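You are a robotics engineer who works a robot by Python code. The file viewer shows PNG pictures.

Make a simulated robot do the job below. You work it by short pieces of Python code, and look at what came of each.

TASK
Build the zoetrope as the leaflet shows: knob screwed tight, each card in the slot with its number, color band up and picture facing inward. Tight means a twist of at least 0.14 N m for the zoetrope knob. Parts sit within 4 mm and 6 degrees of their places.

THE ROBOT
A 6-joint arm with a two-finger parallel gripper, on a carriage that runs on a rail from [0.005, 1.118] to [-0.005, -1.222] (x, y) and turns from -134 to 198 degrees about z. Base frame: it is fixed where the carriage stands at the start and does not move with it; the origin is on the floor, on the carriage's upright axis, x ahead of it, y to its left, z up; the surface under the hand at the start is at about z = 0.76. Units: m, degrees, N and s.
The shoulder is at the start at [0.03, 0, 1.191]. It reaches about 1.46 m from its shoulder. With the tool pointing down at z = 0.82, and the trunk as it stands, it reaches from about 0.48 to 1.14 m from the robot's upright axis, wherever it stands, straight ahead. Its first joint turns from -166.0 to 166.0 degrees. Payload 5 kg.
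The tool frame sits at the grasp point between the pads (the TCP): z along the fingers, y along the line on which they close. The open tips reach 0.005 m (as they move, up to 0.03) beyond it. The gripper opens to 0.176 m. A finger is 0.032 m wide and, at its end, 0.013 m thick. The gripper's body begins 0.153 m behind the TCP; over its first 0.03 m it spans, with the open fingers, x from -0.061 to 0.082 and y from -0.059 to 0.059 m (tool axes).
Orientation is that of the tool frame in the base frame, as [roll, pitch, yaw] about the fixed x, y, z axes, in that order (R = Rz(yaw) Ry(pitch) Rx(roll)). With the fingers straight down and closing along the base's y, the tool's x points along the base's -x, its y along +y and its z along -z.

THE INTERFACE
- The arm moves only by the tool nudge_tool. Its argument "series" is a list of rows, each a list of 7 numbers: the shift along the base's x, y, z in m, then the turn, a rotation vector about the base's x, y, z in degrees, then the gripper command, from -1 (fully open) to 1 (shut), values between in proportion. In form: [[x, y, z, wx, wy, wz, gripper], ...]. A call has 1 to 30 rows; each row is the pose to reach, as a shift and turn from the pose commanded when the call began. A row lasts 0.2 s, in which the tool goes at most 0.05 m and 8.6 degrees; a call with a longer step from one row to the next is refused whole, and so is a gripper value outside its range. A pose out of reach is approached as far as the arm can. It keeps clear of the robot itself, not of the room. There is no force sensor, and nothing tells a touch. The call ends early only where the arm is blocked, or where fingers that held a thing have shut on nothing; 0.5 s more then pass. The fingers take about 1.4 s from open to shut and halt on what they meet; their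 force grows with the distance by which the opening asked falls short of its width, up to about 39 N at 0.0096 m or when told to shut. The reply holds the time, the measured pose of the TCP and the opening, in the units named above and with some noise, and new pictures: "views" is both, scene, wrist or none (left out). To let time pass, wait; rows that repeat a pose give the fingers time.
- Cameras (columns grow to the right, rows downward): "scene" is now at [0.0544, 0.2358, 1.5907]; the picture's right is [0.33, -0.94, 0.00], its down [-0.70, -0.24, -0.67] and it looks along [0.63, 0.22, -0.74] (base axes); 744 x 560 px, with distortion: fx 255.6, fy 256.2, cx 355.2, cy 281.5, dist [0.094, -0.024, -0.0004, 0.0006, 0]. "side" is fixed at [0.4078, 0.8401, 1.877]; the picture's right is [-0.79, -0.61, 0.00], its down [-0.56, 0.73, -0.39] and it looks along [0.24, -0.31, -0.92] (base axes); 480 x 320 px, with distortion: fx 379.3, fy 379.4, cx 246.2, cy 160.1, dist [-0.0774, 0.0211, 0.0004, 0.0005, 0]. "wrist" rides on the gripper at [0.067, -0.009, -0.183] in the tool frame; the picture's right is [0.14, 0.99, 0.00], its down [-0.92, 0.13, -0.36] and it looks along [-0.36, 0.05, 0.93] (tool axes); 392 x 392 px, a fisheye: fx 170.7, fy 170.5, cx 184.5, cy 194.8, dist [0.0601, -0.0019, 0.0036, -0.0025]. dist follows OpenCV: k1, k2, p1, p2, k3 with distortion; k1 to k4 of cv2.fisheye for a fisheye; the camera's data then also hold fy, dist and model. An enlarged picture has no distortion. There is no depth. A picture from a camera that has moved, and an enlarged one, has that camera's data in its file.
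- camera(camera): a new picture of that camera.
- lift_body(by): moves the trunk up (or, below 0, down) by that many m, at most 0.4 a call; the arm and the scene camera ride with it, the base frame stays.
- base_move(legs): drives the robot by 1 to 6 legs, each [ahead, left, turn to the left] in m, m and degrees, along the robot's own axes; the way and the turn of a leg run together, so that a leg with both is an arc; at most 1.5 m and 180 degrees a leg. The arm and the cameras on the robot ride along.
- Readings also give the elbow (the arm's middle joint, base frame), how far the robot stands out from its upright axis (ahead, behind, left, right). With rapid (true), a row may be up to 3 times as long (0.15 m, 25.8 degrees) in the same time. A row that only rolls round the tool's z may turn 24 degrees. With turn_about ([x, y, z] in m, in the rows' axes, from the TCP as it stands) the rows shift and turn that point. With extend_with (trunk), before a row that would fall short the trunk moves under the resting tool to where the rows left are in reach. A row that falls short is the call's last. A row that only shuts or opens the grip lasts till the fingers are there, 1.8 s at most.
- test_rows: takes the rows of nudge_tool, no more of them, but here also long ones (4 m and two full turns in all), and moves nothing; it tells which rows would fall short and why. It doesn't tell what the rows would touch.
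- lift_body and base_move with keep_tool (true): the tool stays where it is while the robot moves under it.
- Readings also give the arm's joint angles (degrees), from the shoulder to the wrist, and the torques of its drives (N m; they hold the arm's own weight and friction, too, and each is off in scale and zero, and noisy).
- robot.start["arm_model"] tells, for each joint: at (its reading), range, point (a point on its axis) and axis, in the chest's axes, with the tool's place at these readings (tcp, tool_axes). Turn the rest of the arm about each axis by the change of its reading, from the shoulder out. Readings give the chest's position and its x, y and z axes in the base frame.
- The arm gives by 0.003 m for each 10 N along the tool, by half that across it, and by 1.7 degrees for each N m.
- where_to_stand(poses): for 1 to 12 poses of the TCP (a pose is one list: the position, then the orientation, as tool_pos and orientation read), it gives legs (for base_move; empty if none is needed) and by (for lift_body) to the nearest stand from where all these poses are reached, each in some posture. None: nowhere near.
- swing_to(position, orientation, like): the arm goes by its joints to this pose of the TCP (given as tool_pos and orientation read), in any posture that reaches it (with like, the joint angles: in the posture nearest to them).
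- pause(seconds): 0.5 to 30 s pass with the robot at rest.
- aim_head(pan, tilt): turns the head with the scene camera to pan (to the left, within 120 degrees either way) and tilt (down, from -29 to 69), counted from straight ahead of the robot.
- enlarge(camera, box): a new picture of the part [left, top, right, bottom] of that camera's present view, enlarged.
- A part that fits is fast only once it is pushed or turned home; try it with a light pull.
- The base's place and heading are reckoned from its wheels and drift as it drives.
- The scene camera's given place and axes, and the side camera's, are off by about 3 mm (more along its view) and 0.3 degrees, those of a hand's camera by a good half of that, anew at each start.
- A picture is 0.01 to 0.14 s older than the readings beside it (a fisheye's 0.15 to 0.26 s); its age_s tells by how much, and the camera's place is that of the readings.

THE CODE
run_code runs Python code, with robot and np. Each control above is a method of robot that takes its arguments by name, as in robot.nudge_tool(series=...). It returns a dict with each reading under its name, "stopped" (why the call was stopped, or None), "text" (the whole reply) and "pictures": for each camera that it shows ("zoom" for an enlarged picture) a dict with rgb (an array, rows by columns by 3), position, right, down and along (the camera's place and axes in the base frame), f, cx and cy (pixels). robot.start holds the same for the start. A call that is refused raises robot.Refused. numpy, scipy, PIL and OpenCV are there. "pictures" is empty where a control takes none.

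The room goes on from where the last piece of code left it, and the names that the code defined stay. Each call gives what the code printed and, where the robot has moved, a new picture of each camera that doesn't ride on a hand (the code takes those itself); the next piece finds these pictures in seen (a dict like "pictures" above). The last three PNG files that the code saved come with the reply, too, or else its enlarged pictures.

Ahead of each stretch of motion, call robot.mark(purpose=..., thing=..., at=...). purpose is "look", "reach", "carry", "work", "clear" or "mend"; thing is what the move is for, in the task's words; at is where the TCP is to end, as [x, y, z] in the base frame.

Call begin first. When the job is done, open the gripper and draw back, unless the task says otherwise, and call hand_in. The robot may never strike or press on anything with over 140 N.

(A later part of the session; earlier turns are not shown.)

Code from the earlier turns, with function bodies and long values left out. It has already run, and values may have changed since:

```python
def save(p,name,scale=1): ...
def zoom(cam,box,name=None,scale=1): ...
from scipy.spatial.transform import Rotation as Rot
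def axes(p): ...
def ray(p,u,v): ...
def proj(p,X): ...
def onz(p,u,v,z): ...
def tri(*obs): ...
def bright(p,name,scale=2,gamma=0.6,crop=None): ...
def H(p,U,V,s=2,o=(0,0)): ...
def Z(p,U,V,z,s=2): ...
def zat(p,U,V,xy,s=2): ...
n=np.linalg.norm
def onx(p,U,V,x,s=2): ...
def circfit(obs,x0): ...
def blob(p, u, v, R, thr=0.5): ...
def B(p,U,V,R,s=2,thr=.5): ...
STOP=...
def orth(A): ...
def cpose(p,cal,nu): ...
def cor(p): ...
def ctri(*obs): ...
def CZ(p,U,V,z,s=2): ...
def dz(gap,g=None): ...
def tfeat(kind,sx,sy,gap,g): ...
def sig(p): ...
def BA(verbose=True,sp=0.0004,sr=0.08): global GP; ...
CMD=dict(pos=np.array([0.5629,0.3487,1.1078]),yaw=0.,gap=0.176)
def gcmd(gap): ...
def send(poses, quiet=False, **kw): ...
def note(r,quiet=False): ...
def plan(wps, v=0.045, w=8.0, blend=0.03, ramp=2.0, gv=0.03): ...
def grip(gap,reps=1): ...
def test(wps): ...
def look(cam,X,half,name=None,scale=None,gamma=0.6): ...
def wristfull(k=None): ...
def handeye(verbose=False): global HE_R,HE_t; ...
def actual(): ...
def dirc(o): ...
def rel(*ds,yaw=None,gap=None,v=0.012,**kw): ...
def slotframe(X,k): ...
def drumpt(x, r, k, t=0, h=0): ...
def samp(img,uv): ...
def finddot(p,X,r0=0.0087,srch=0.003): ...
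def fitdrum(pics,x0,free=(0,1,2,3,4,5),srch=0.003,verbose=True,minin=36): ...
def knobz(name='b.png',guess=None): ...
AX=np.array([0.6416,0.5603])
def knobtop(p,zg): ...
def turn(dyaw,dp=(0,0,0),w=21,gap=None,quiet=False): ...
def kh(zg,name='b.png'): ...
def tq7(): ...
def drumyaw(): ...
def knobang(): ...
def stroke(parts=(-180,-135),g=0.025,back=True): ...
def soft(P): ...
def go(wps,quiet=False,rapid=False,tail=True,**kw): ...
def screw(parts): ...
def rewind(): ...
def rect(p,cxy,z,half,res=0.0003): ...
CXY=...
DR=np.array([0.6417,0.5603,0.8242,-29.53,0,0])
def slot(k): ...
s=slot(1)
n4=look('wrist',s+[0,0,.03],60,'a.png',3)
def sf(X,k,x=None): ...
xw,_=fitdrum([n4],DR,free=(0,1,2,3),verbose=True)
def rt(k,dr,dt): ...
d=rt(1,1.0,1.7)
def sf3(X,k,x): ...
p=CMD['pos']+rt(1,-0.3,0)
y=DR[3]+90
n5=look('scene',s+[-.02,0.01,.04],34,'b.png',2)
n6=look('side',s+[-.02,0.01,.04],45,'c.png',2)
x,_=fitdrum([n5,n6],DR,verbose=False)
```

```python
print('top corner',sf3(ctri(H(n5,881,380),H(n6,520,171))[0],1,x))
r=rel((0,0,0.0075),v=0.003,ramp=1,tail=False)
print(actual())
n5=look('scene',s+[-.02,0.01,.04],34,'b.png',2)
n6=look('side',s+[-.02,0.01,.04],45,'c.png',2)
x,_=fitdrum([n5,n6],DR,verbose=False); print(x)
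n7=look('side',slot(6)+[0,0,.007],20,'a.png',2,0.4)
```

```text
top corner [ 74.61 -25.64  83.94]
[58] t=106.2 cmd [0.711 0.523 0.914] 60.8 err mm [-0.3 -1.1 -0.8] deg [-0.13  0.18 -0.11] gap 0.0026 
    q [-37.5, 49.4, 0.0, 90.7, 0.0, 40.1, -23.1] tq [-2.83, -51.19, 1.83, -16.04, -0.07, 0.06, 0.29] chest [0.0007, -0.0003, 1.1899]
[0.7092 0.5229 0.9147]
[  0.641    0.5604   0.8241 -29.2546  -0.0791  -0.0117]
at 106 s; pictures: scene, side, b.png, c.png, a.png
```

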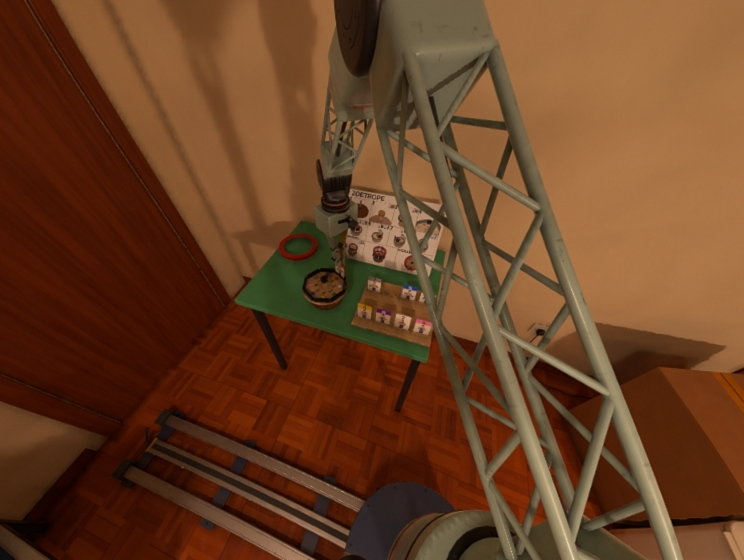

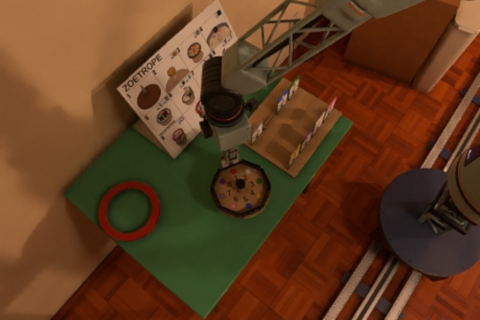

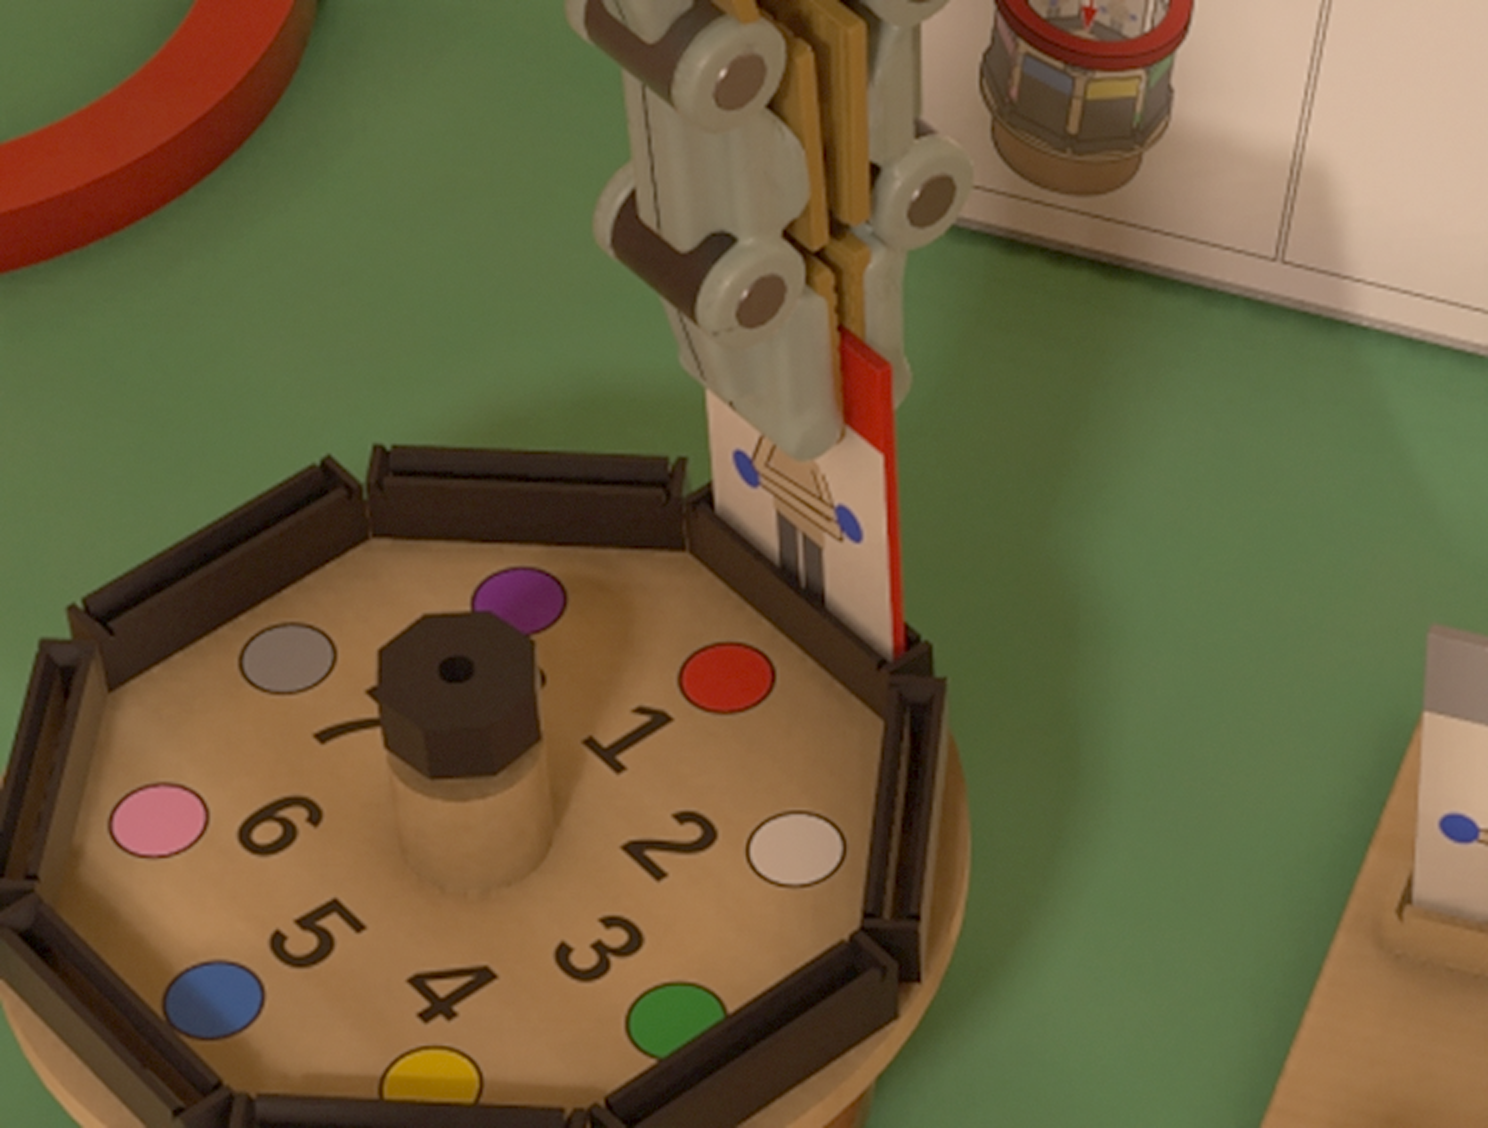

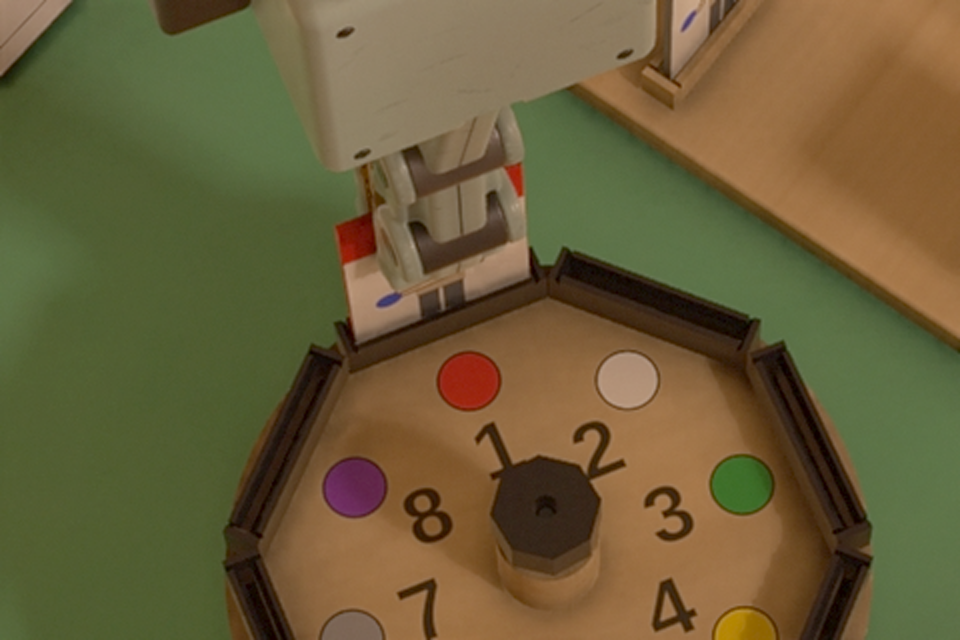

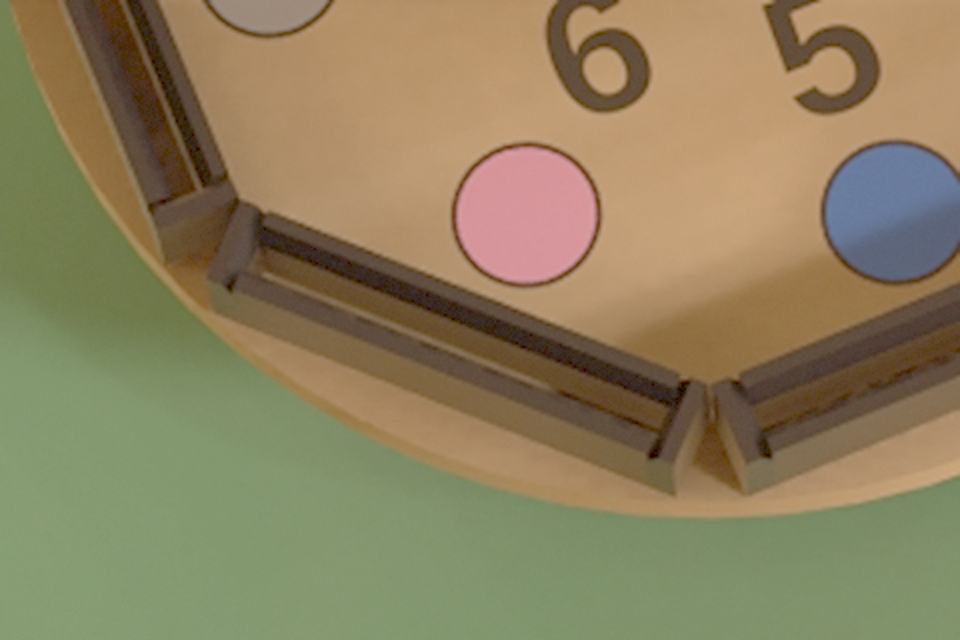

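```python
DR[:2]=x[:2]; DR[3]=x[3]
BIAS=np.array([0.0007,0.0003,0])
def release(k):
    robot.mark(purpose='clear',thing=f'card {k}',at=[*map(float,CMD['pos'][:2]),0.96])
    grip(0.018)
def pick(k,gy):
    global DR
    c=np.array([*CXY[k],0.859])+[0.0003,0,0]; p=CMD['pos'].copy(); y=CMD['yaw']
    robot.mark(purpose='reach',thing=f'card {k}',at=list(map(float,c)))
    y1=y+np.clip(gy-y,-8,8)*0; ym=gy-np.clip(gy-y,-12,12)
    r=go([(p[0],p[1],0.975,y,0.02,0.025),(c[0],c[1],0.955,ym,0.024),(c[0],c[1],0.905,gy,0.024,0.035),(c[0],c[1],c[2],gy,0.018,0.02)],w=8.5,tail=False)
    assert not r['stopped']
    r=grip(0.0)
    assert 0.0015<r['finger_gap']<0.004
    ps=[look('scene',[*AX,0.85],36),look('side',[*AX,0.85],52)]
    x,o=fitdrum(ps,DR,free=(0,1,2,3),verbose=False,minin=44); print('drum',x,[(k_,q[0]['cam']) for k_,q,_,_ in o])
    if len({k_ for k_,*_ in o})>=3 and len({q[0]['cam'] for _,q,_,_ in o})==2 and n(x[:3]-DR[:3])<0.002: DR[[0,1,3]]=x[[0,1,3]]
    return ps
def carry(k,gy,zc=1.02):
    s=slot(k)+BIAS; th=(DR[3]-45*(k-1)+180)%360-180; y=th+np.sign(gy)*90; p=CMD['pos'].copy()
    robot.mark(purpose='carry',thing=f'card {k}',at=[float(s[0]),float(s[1]),0.9125])
    dy=np.clip((y-gy)*0.15,-14,14)
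    r=go([(p[0],p[1],0.89,gy,0,0.016),(p[0],p[1],0.965,gy,0,0.04),(p[0]+(s[0]-p[0])*0.12,p[1]+(s[1]-p[1])*0.12,zc,gy+dy,0),(s[0],s[1],zc,y,0),(s[0],s[1],0.96,y,0,0.03),(s[0],s[1],0.935,y,0,0.015)],w=8.5)
    assert not r['stopped']
    hover(k)
def hover(k):
    global n4,n5,n6,xw,off,xs
    A=actual(); s=slot(k); c=(s*0.6+DR[:3]*0.4)
    n4=look('wrist',c+[0,0,.02],62,'a.png',3)
    n5=look('scene',c+[0,0,.045],34,'b.png',2)
    n6=look('side',c+[0,0,.04],48,'c.png',2)
    xw,o=fitdrum([n4],DR,free=(0,1,2,3),minin=44)
    S=STOP[max(STOP)]; b=sf(A+S['R']@[0,0,0.089],k,xw); off=np.array([78-b[0],-b[1],b[2]])
    yw=np.degrees(np.arctan2(S['R'][1,1],S['R'][0,1])); print('card foot by wrist',b,'yaw diff',round((yw-xw[3]+45*(k-1)+90)%180-90,2))
r=send([[*(CMD['pos']-[0,0,0.0012]),CMD['yaw'],0]])
release(1)
ps=pick(2,91.2)
carry(2,91.2,0.985)
```

```text
[59] t=106.8 cmd [0.711  0.523  0.9128] 60.8 err mm [-0.3 -1.1  0. ] deg [-0.13  0.18 -0.11] gap 0.0026 
    q [-37.5, 49.5, 0.0, 90.7, 0.0, 40.0, -23.1] tq [-2.75, -50.32, 1.64, -15.79, -0.04, 0.23, 0.29] chest [0.0007, -0.0003, 1.19]
[60] t=107.3 cmd [0.711  0.523  0.9128] 60.8 err mm [-0.3 -1.2  0.2] deg [-0.13  0.18 -0.11] gap 0.0181 
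    q [-37.5, 49.5, 0.0, 90.7, 0.0, 40.0, -23.1] tq [-2.97, -50.41, 1.45, -15.36, -0.14, 0.11, 0.39] chest [0.0006, -0.0004, 1.19]
[61] t=111.3 cmd [0.5821 0.2365 0.859 ] 91.2 err mm [-1.   0.1 -0.5] deg [-0.3   0.09  0.1 ] gap 0.0185 
    q [-23.3, 41.8, 0.0, 127.1, -1.1, 11.3, -66.9] tq [-3.09, -38.41, 1.82, -5.66, -0.12, 0.15, 0.33] chest [0.0006, -0.0004, 1.19]
[62] t=112.0 cmd [0.5821 0.2365 0.859 ] 91.2 err mm [-1.   0.1 -0.6] deg [-0.3   0.09  0.1 ] gap 0.0028 
    q [-23.3, 41.8, 0.0, 127.1, -1.1, 11.3, -66.9] tq [-2.7, -38.66, 1.81, -6.36, -0.08, 0.09, 0.32] chest [0.0006, -0.0004, 1.19]
drum [  0.6411   0.5605   0.8244 -29.3246   0.       0.    ] [(1, 'scene'), (2, 'scene'), (3, 'scene'), (4, 'scene'), (5, 'scene'), (6, 'scene'), (7, 'scene'), (8, 'scene'), (1, 'side'), (2, 'side'), (3, 'side'), (4, 'side'), (5, 'side'), (6, 'side'), (7, 'side'), (8, 'side')]
[63] t=116.1 cmd [0.6629 0.4857 0.935 ] 15.7 err mm [ 0.3 -0.3 -0.1] deg [ 0.23  0.27 -0.08] gap 0.0028 
    q [-37.3, 44.4, 0.0, 99.9, 0.5, 35.8, 21.5] tq [-2.24, -47.11, 1.8, -14.46, -0.03, 0.09, 0.28] chest [0.0007, -0.0004, 1.19]
drum [  0.641    0.5599   0.8237 -29.3398   0.       0.    ] [('wr', 2, 53, np.float64(8.8), 0.0), ('wr', 3, 72, np.float64(8.6), 0.1), ('wr', 4, 72, np.float64(8.8), 0.1), ('wr', 5, 72, np.float64(8.5), 0.1), ('wr', 6, 72, np.float64(8.8), 0.1), ('wr', 7, 72, np.float64(8.6), 0.0)]
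card foot by wrist [77.99 -0.38 22.03] yaw diff -0.19
at 116 s; pictures: scene, side, a.png, b.png, c.png
```

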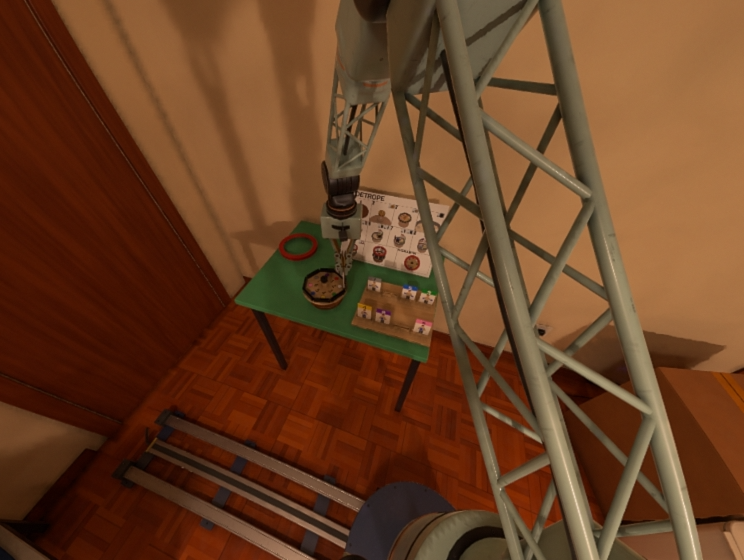

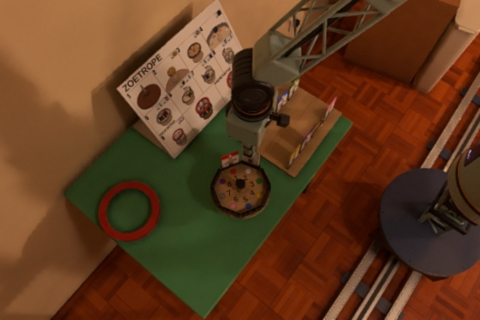

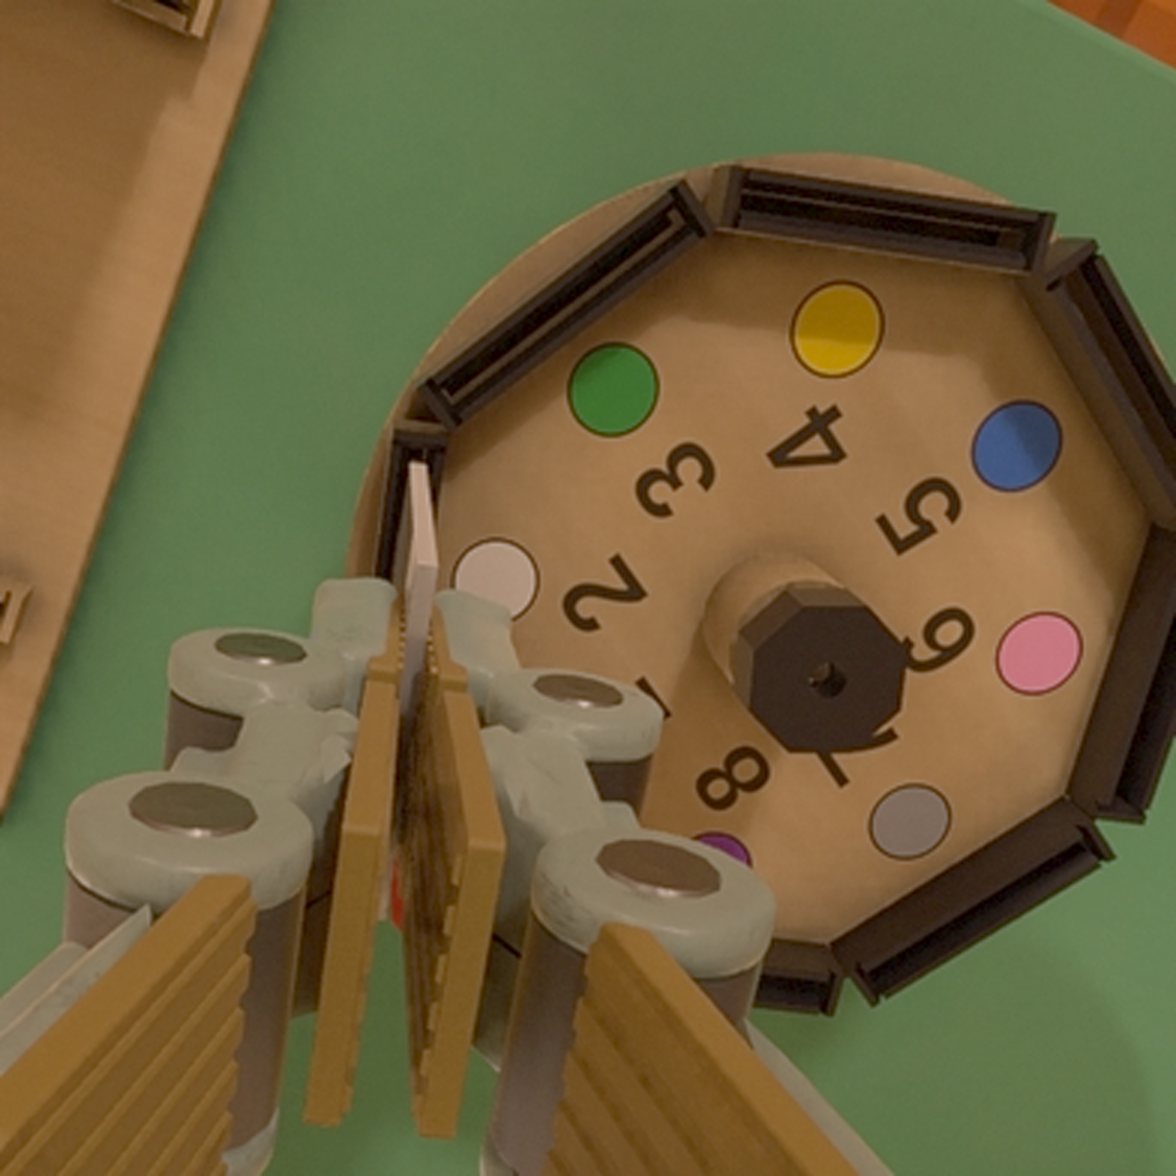

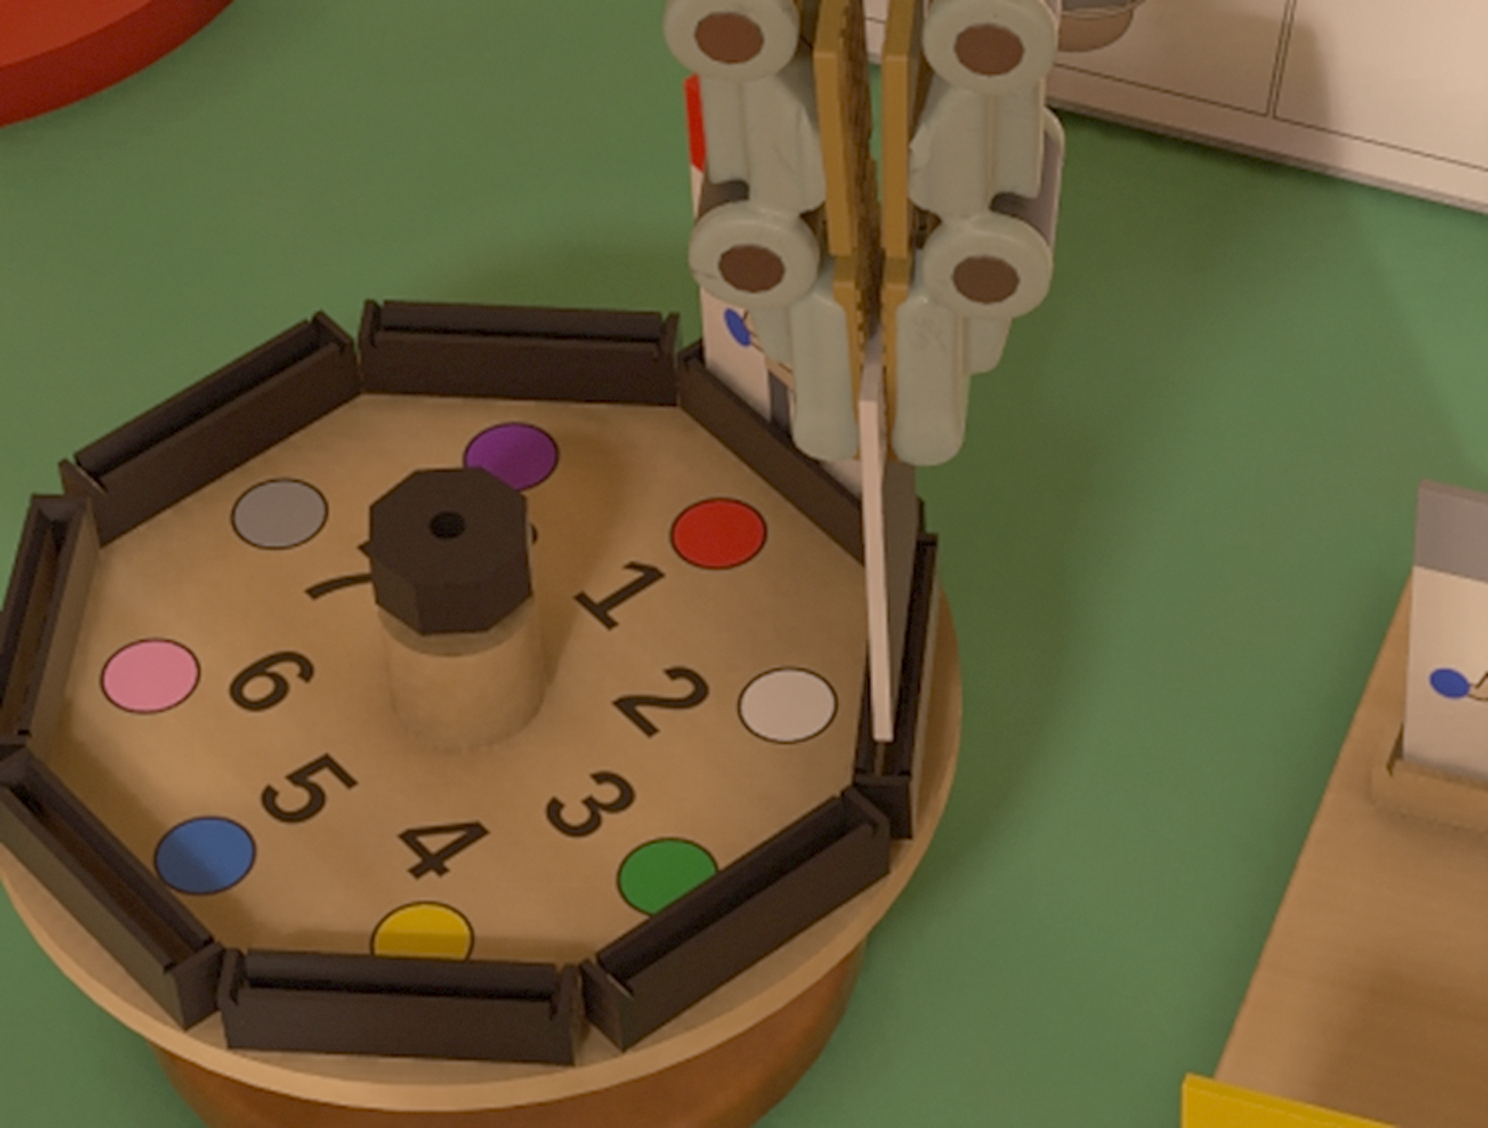

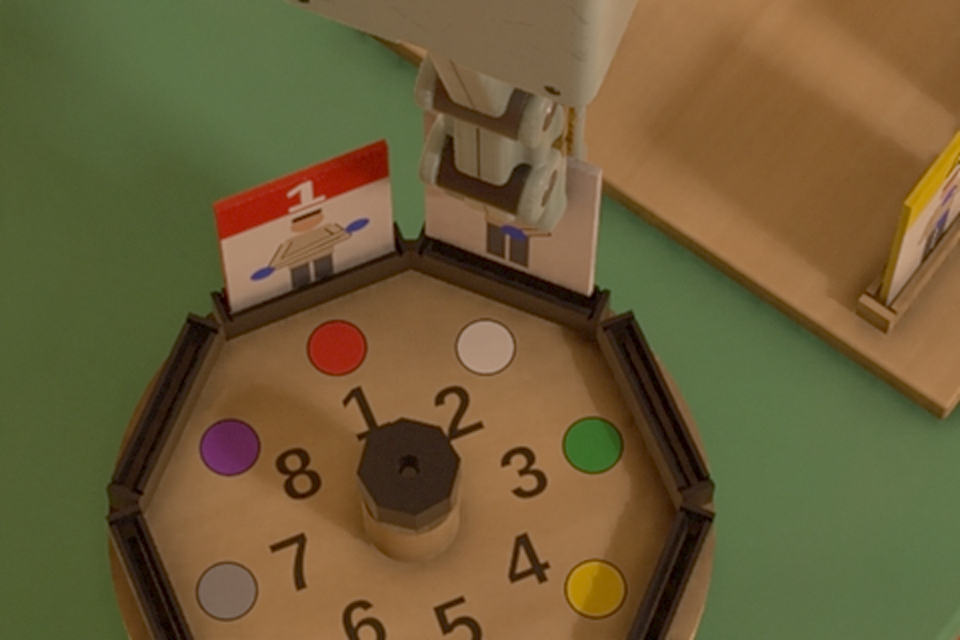

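```python
def foot(k,U,V):
    b=sf(CZ(n4,U,V,xw[2]+off[2]/1000,3),k,xw); t=b[1]-26*np.sign(b[1]); print('foot corner',b); return np.array([78-b[0],-t,off[2]])
def insert(k,o):
    assert abs(o[0])<3 and abs(o[1])<3.5
    p=CMD['pos']+rt(k,o[0],o[1]); y=CMD['yaw']
    r=go([(p[0],p[1],p[2]-0.005,y,0,0.006),(p[0],p[1],p[2]-o[2]/1000-0.0012,y,0,0.006)],ramp=1,tail=False)
    ps=[look('scene',[*AX,0.85],36),look('side',[*AX,0.85],52)]
    A=actual(); w=look('wrist',slot(k)*0.6+DR[:3]*0.4,66)
    x,ob=fitdrum([w],DR,verbose=False,minin=44); S=STOP[max(STOP)]
    b=sf3(A+S['R']@[0,0,0.089],k,x); print('drum',x,len(ob),'foot',b)
    return b
o=foot(2,418,464); print(o,sf(ctri(H(n5,874,741),H(n6,589,296))[0],2))
b=insert(2,o)
assert b[2]<1.8
release(2)
ps=pick(3,91.2)
carry(3,91.2,1.015)
```

```text
foot corner [ 77.88 -24.92  22.03]
[ 0.12 -1.08 22.03] [ 76.69 -25.39  21.09]
[64] t=117.4 cmd [0.6619 0.4853 0.9118] 15.7 err mm [-0.7  0.1 -0.4] deg [ 0.24  0.27 -0.18] gap 0.0028 
    q [-37.4, 45.9, 0.0, 100.3, 0.4, 33.9, 21.7] tq [-3.53, -46.87, 2.04, -13.55, 0.0, 0.33, 0.39] chest [0.0006, -0.0004, 1.19]
drum [  0.6408   0.5606   0.8253 -29.7241   1.3838   0.2074] 6 foot [78.   -1.27  0.06]
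[65] t=118.3 cmd [0.6619 0.4853 0.9118] 15.7 err mm [-1.   0.5 -0.4] deg [0.17 0.15 0.12] gap 0.018 
    q [-37.5, 45.9, 0.0, 100.4, 0.3, 33.8, 21.5] tq [-2.9, -47.61, 1.75, -13.86, -0.06, 0.01, 0.36] chest [0.0006, -0.0004, 1.19]
[66] t=122.1 cmd [0.7233 0.1695 0.859 ] 91.2 err mm [-0.6 -0.3  1.8] deg [-0.1  0.1 -0. ] gap 0.0186 
    q [-13.8, 45.7, 0.0, 112.2, -0.4, 22.3, -77.1] tq [-2.99, -43.66, 1.39, -9.56, -0.18, 0.05, 0.38] chest [0.0006, -0.0004, 1.19]
[67] t=122.8 cmd [0.7233 0.1695 0.859 ] 91.2 err mm [-0.7 -0.3  1.5] deg [-0.1  0.1 -0. ] gap 0.003 
    q [-13.8, 45.7, 0.0, 112.3, -0.4, 22.2, -77.1] tq [-2.81, -43.76, 1.76, -9.91, -0.07, 0.04, 0.29] chest [0.0005, -0.0004, 1.19]
drum [  0.6412   0.5605   0.8243 -29.4178   0.       0.    ] [(1, 'scene'), (2, 'scene'), (3, 'scene'), (4, 'scene'), (5, 'scene'), (6, 'scene'), (7, 'scene'), (8, 'scene'), (1, 'side'), (2, 'side'), (3, 'side'), (4, 'side'), (5, 'side'), (6, 'side'), (7, 'side'), (8, 'side')]
[68] t=128.1 cmd [0.6036 0.4928 0.935 ] -29.4 err mm [-1.8 -0.5  1.6] deg [ 0.09 -0.05  0.12] gap 0.003 
    q [-40.7, 41.9, 0.0, 106.2, 0.0, 31.8, 69.9] tq [-2.67, -44.38, 1.7, -13.72, -0.04, 0.13, 0.32] chest [0.0007, -0.0003, 1.19]
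drum [  0.6418   0.5599   0.824  -29.4823   0.       0.    ] [('wr', 3, 52, np.float64(8.6), 0.0), ('wr', 4, 72, np.float64(8.8), 0.0), ('wr', 5, 72, np.float64(8.5), 0.1), ('wr', 6, 72, np.float64(8.8), 0.0), ('wr', 7, 72, np.float64(8.7), 0.1), ('wr', 8, 72, np.float64(8.5), 0.1)]
card foot by wrist [79.04 -0.4  23.86] yaw diff 0.21
at 128 s; pictures: scene, side, a.png, b.png, c.png
```

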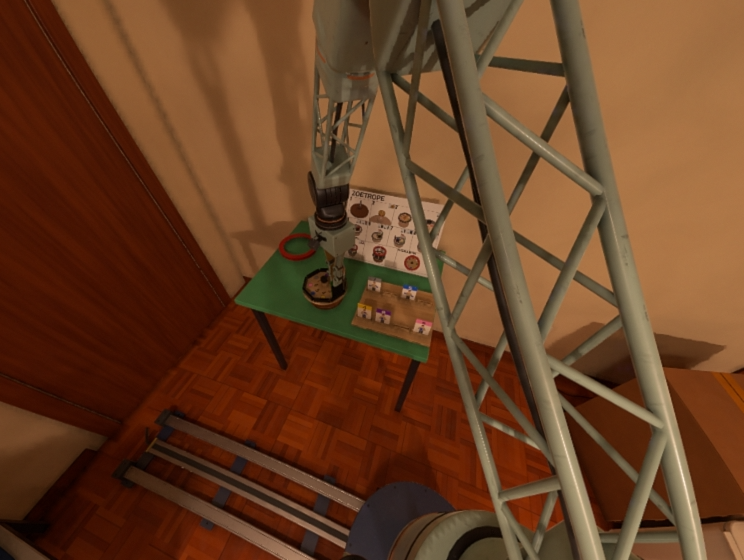

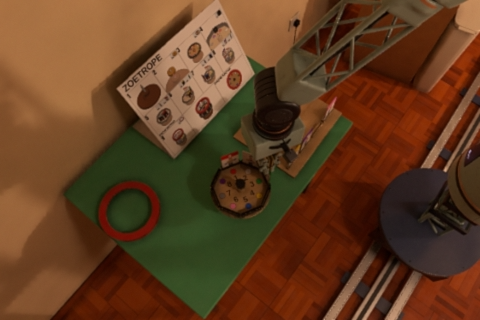

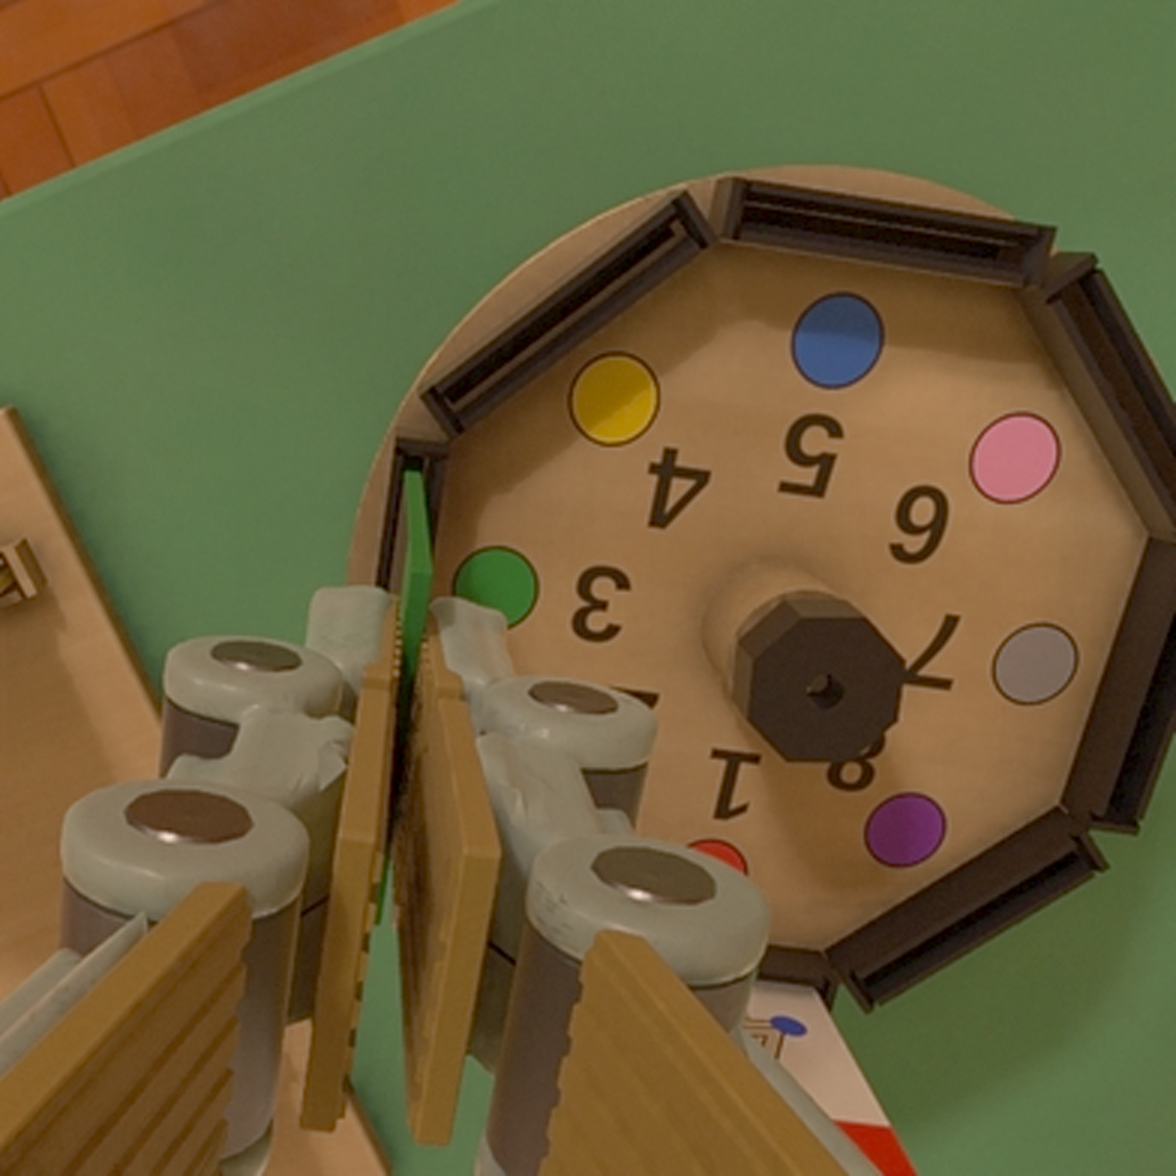

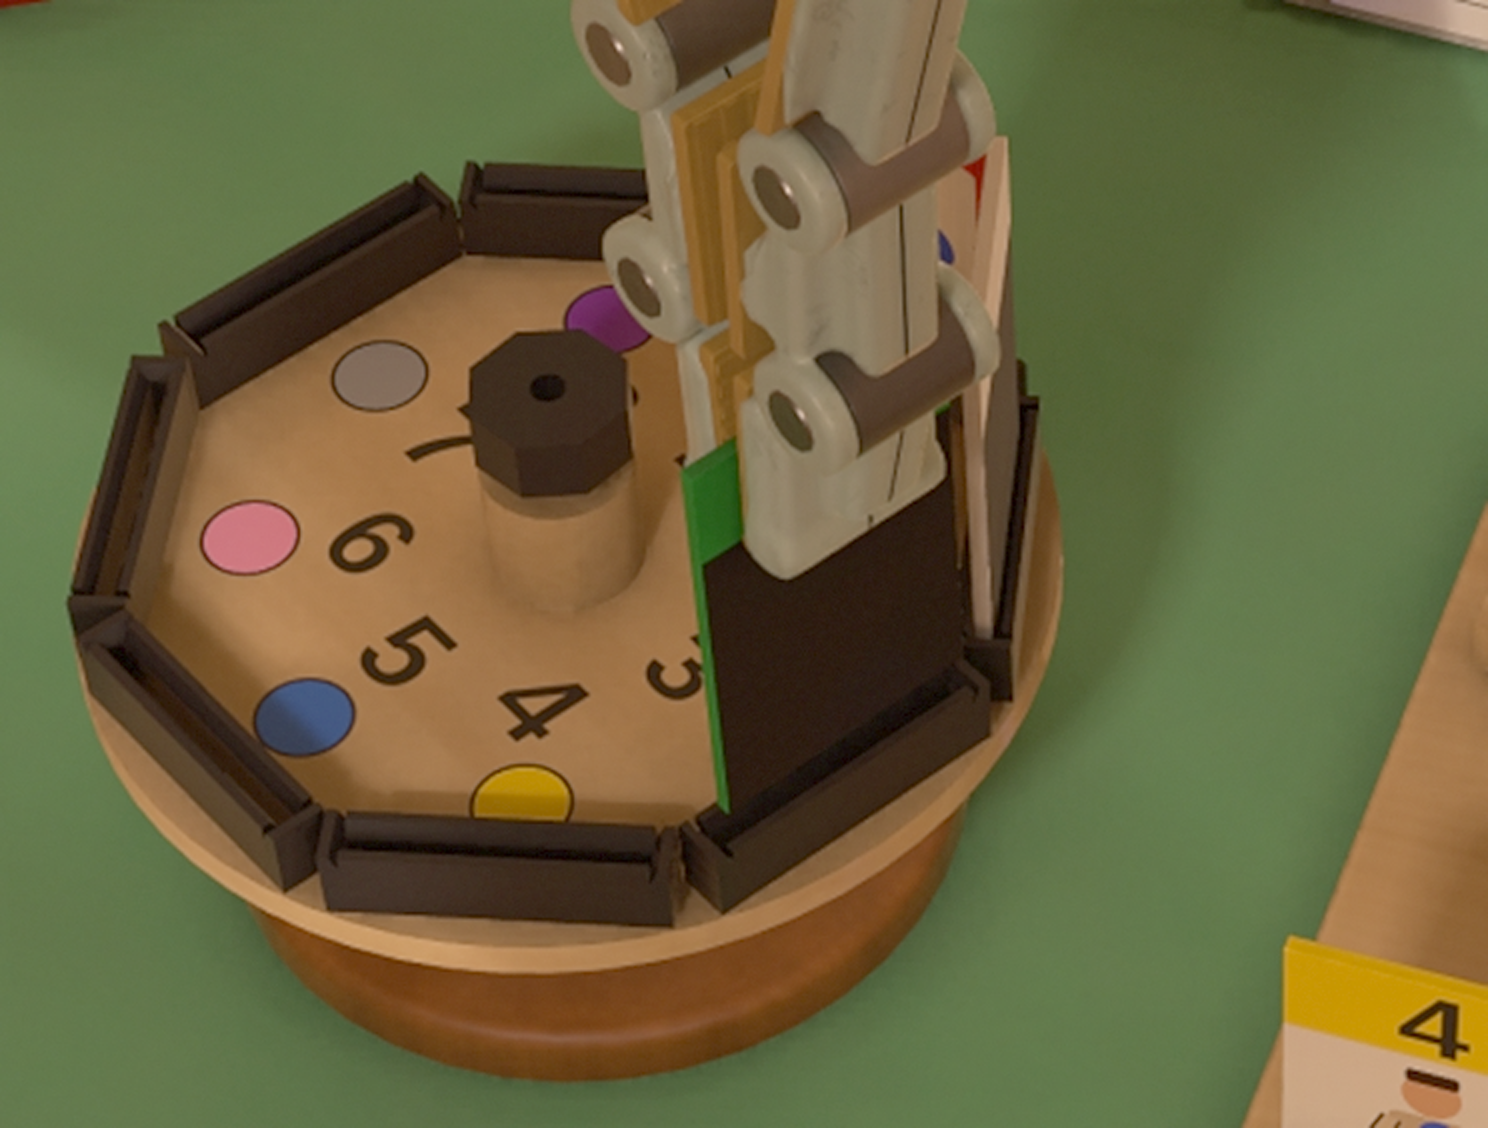

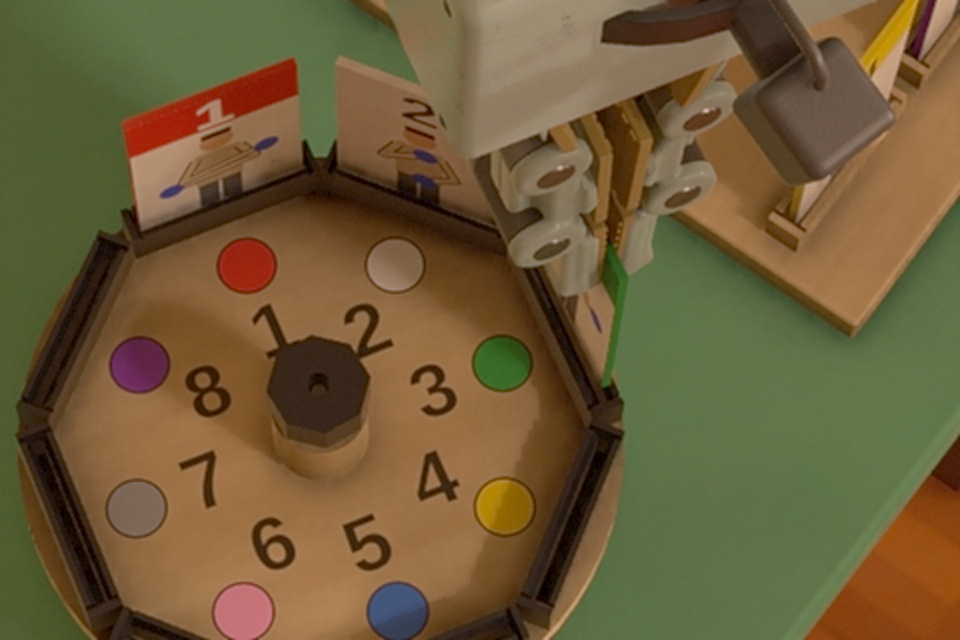

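```python
def hang():
    k=max(j for j in STOP if STOP[j].get('cmd') and abs(STOP[j]['cmd']['pos'][2]-0.859)<1e-6 and STOP[j]['gap']<0.004)
    return STOP[k]['r']['tool_pos'][2]-0.7700
def hover(k):
    global n4,n5,n6,xw,off,xs
    A=actual(); s=slot(k); c=(s*0.6+DR[:3]*0.4)
    n4=look('wrist',c+[0,0,.02],62,'a.png',3)
    n5=look('scene',c+[0,0,.045],34,'b.png',2)
    n6=look('side',c+[0,0,.04],48,'c.png',2)
    xw,o=fitdrum([n4],DR,free=(0,1,2,3),minin=44)
    S=STOP[max(STOP)]; b=sf(A+S['R']@[0,0,hang()],k,xw); off=np.array([78-b[0],-b[1],b[2]])
    yw=np.degrees(np.arctan2(S['R'][1,1],S['R'][0,1])); print('card foot by wrist',b,'yaw diff',round((yw-xw[3]+45*(k-1)+90)%180-90,2))
def insert(k,o):
    assert abs(o[0])<3 and abs(o[1])<3.5
    p=CMD['pos']+rt(k,0.8*o[0],0.8*o[1]); y=CMD['yaw']
    r=go([(p[0],p[1],p[2]-0.005,y,0,0.006),(p[0],p[1],p[2]-o[2]/1000-0.001,y,0,0.006)],ramp=1,tail=False)
    A=actual(); w=look('wrist',slot(k)*0.6+DR[:3]*0.4,66)
    x,ob=fitdrum([w],DR,verbose=False,minin=44); S=STOP[max(STOP)]
    b=sf3(A+S['R']@[0,0,hang()],k,x); print('drum',x,len(ob),'foot',b)
    return b
off[2]-=(hang()-0.089)*1000
o=foot(3,413,471); print(o,sf(ctri(H(n5,725,809),H(n6,605,386))[0],3))
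b=insert(3,o)
assert b[2]<1.8
release(3)
ps=pick(4,91.2)
carry(4,91.2,1.015)
```

```text
foot corner [ 79.15 -24.91  22.36]
[-1.15 -1.09 22.36] [ 79.15 -24.54  20.86]
[69] t=129.4 cmd [0.6033 0.4941 0.9116] -29.4 err mm [-0.1  0.   3. ] deg [-0.    0.    0.12] gap 0.003 
    q [-40.7, 43.6, 0.0, 106.1, 0.0, 30.3, 70.0] tq [-3.74, -45.12, 1.88, -14.24, -0.12, -0.15, 0.35] chest [0.0006, -0.0004, 1.19]
drum [  0.6412   0.5602   0.8245 -29.221    0.6656  -0.524 ] 6 foot [77.61 -1.21 -0.41]
[70] t=130.5 cmd [0.6033 0.4941 0.9116] -29.4 err mm [-0.1  0.1  3.1] deg [-0.    0.    0.12] gap 0.0179 
    q [-40.7, 43.6, 0.0, 106.1, -0.1, 30.3, 70.1] tq [-2.69, -45.19, 1.69, -12.47, -0.05, 0.04, 0.37] chest [0.0006, -0.0004, 1.19]
[71] t=135.3 cmd [0.579  0.3767 0.859 ] 91.2 err mm [-0.2 -0.1  0.8] deg [-0.1  0.1 -0.2] gap 0.0188 
    q [-34.5, 43.9, 0.0, 118.7, 0.0, 17.6, -56.5] tq [-2.18, -41.85, 1.86, -9.01, -0.13, 0.04, 0.38] chest [0.0006, -0.0004, 1.19]
[72] t=136.1 cmd [0.579  0.3767 0.859 ] 91.2 err mm [ 0.  -0.1  0.6] deg [-0.   0.1 -0.2] gap 0.0026 
    q [-34.5, 43.9, 0.0, 118.7, 0.0, 17.5, -56.6] tq [-2.84, -41.89, 1.48, -8.32, -0.1, 0.11, 0.36] chest [0.0006, -0.0004, 1.19]
drum [  0.6416   0.5606   0.8242 -29.1143   0.       0.    ] [(1, 'scene'), (4, 'scene'), (5, 'scene'), (6, 'scene'), (7, 'scene'), (8, 'scene'), (1, 'side'), (2, 'side'), (3, 'side'), (4, 'side'), (5, 'side'), (6, 'side'), (7, 'side'), (8, 'side')]
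[73] t=142.3 cmd [0.5673 0.5395 0.935 ] -74.1 err mm [ 1.1 -0.8  1.9] deg [ 0.32 -0.01  0.21] gap 0.0026 
    q [-45.0, 42.2, 0.0, 105.4, 0.1, 32.3, 118.8] tq [-1.49, -43.76, 2.01, -13.67, -0.13, 0.05, 0.29] chest [0.0005, -0.0005, 1.19]
drum [  0.6421   0.5609   0.8248 -29.1152   0.       0.    ] [('wr', 1, 72, np.float64(8.7), 0.0), ('wr', 4, 54, np.float64(8.8), 0.1), ('wr', 5, 72, np.float64(8.6), 0.0), ('wr', 6, 72, np.float64(8.8), 0.1), ('wr', 7, 72, np.float64(8.7), 0.0), ('wr', 8, 72, np.float64(8.6), 0.1)]
card foot by wrist [77.95  0.8  22.31] yaw diff 0.28
at 142 s; pictures: scene, side, a.png, b.png, c.png
```

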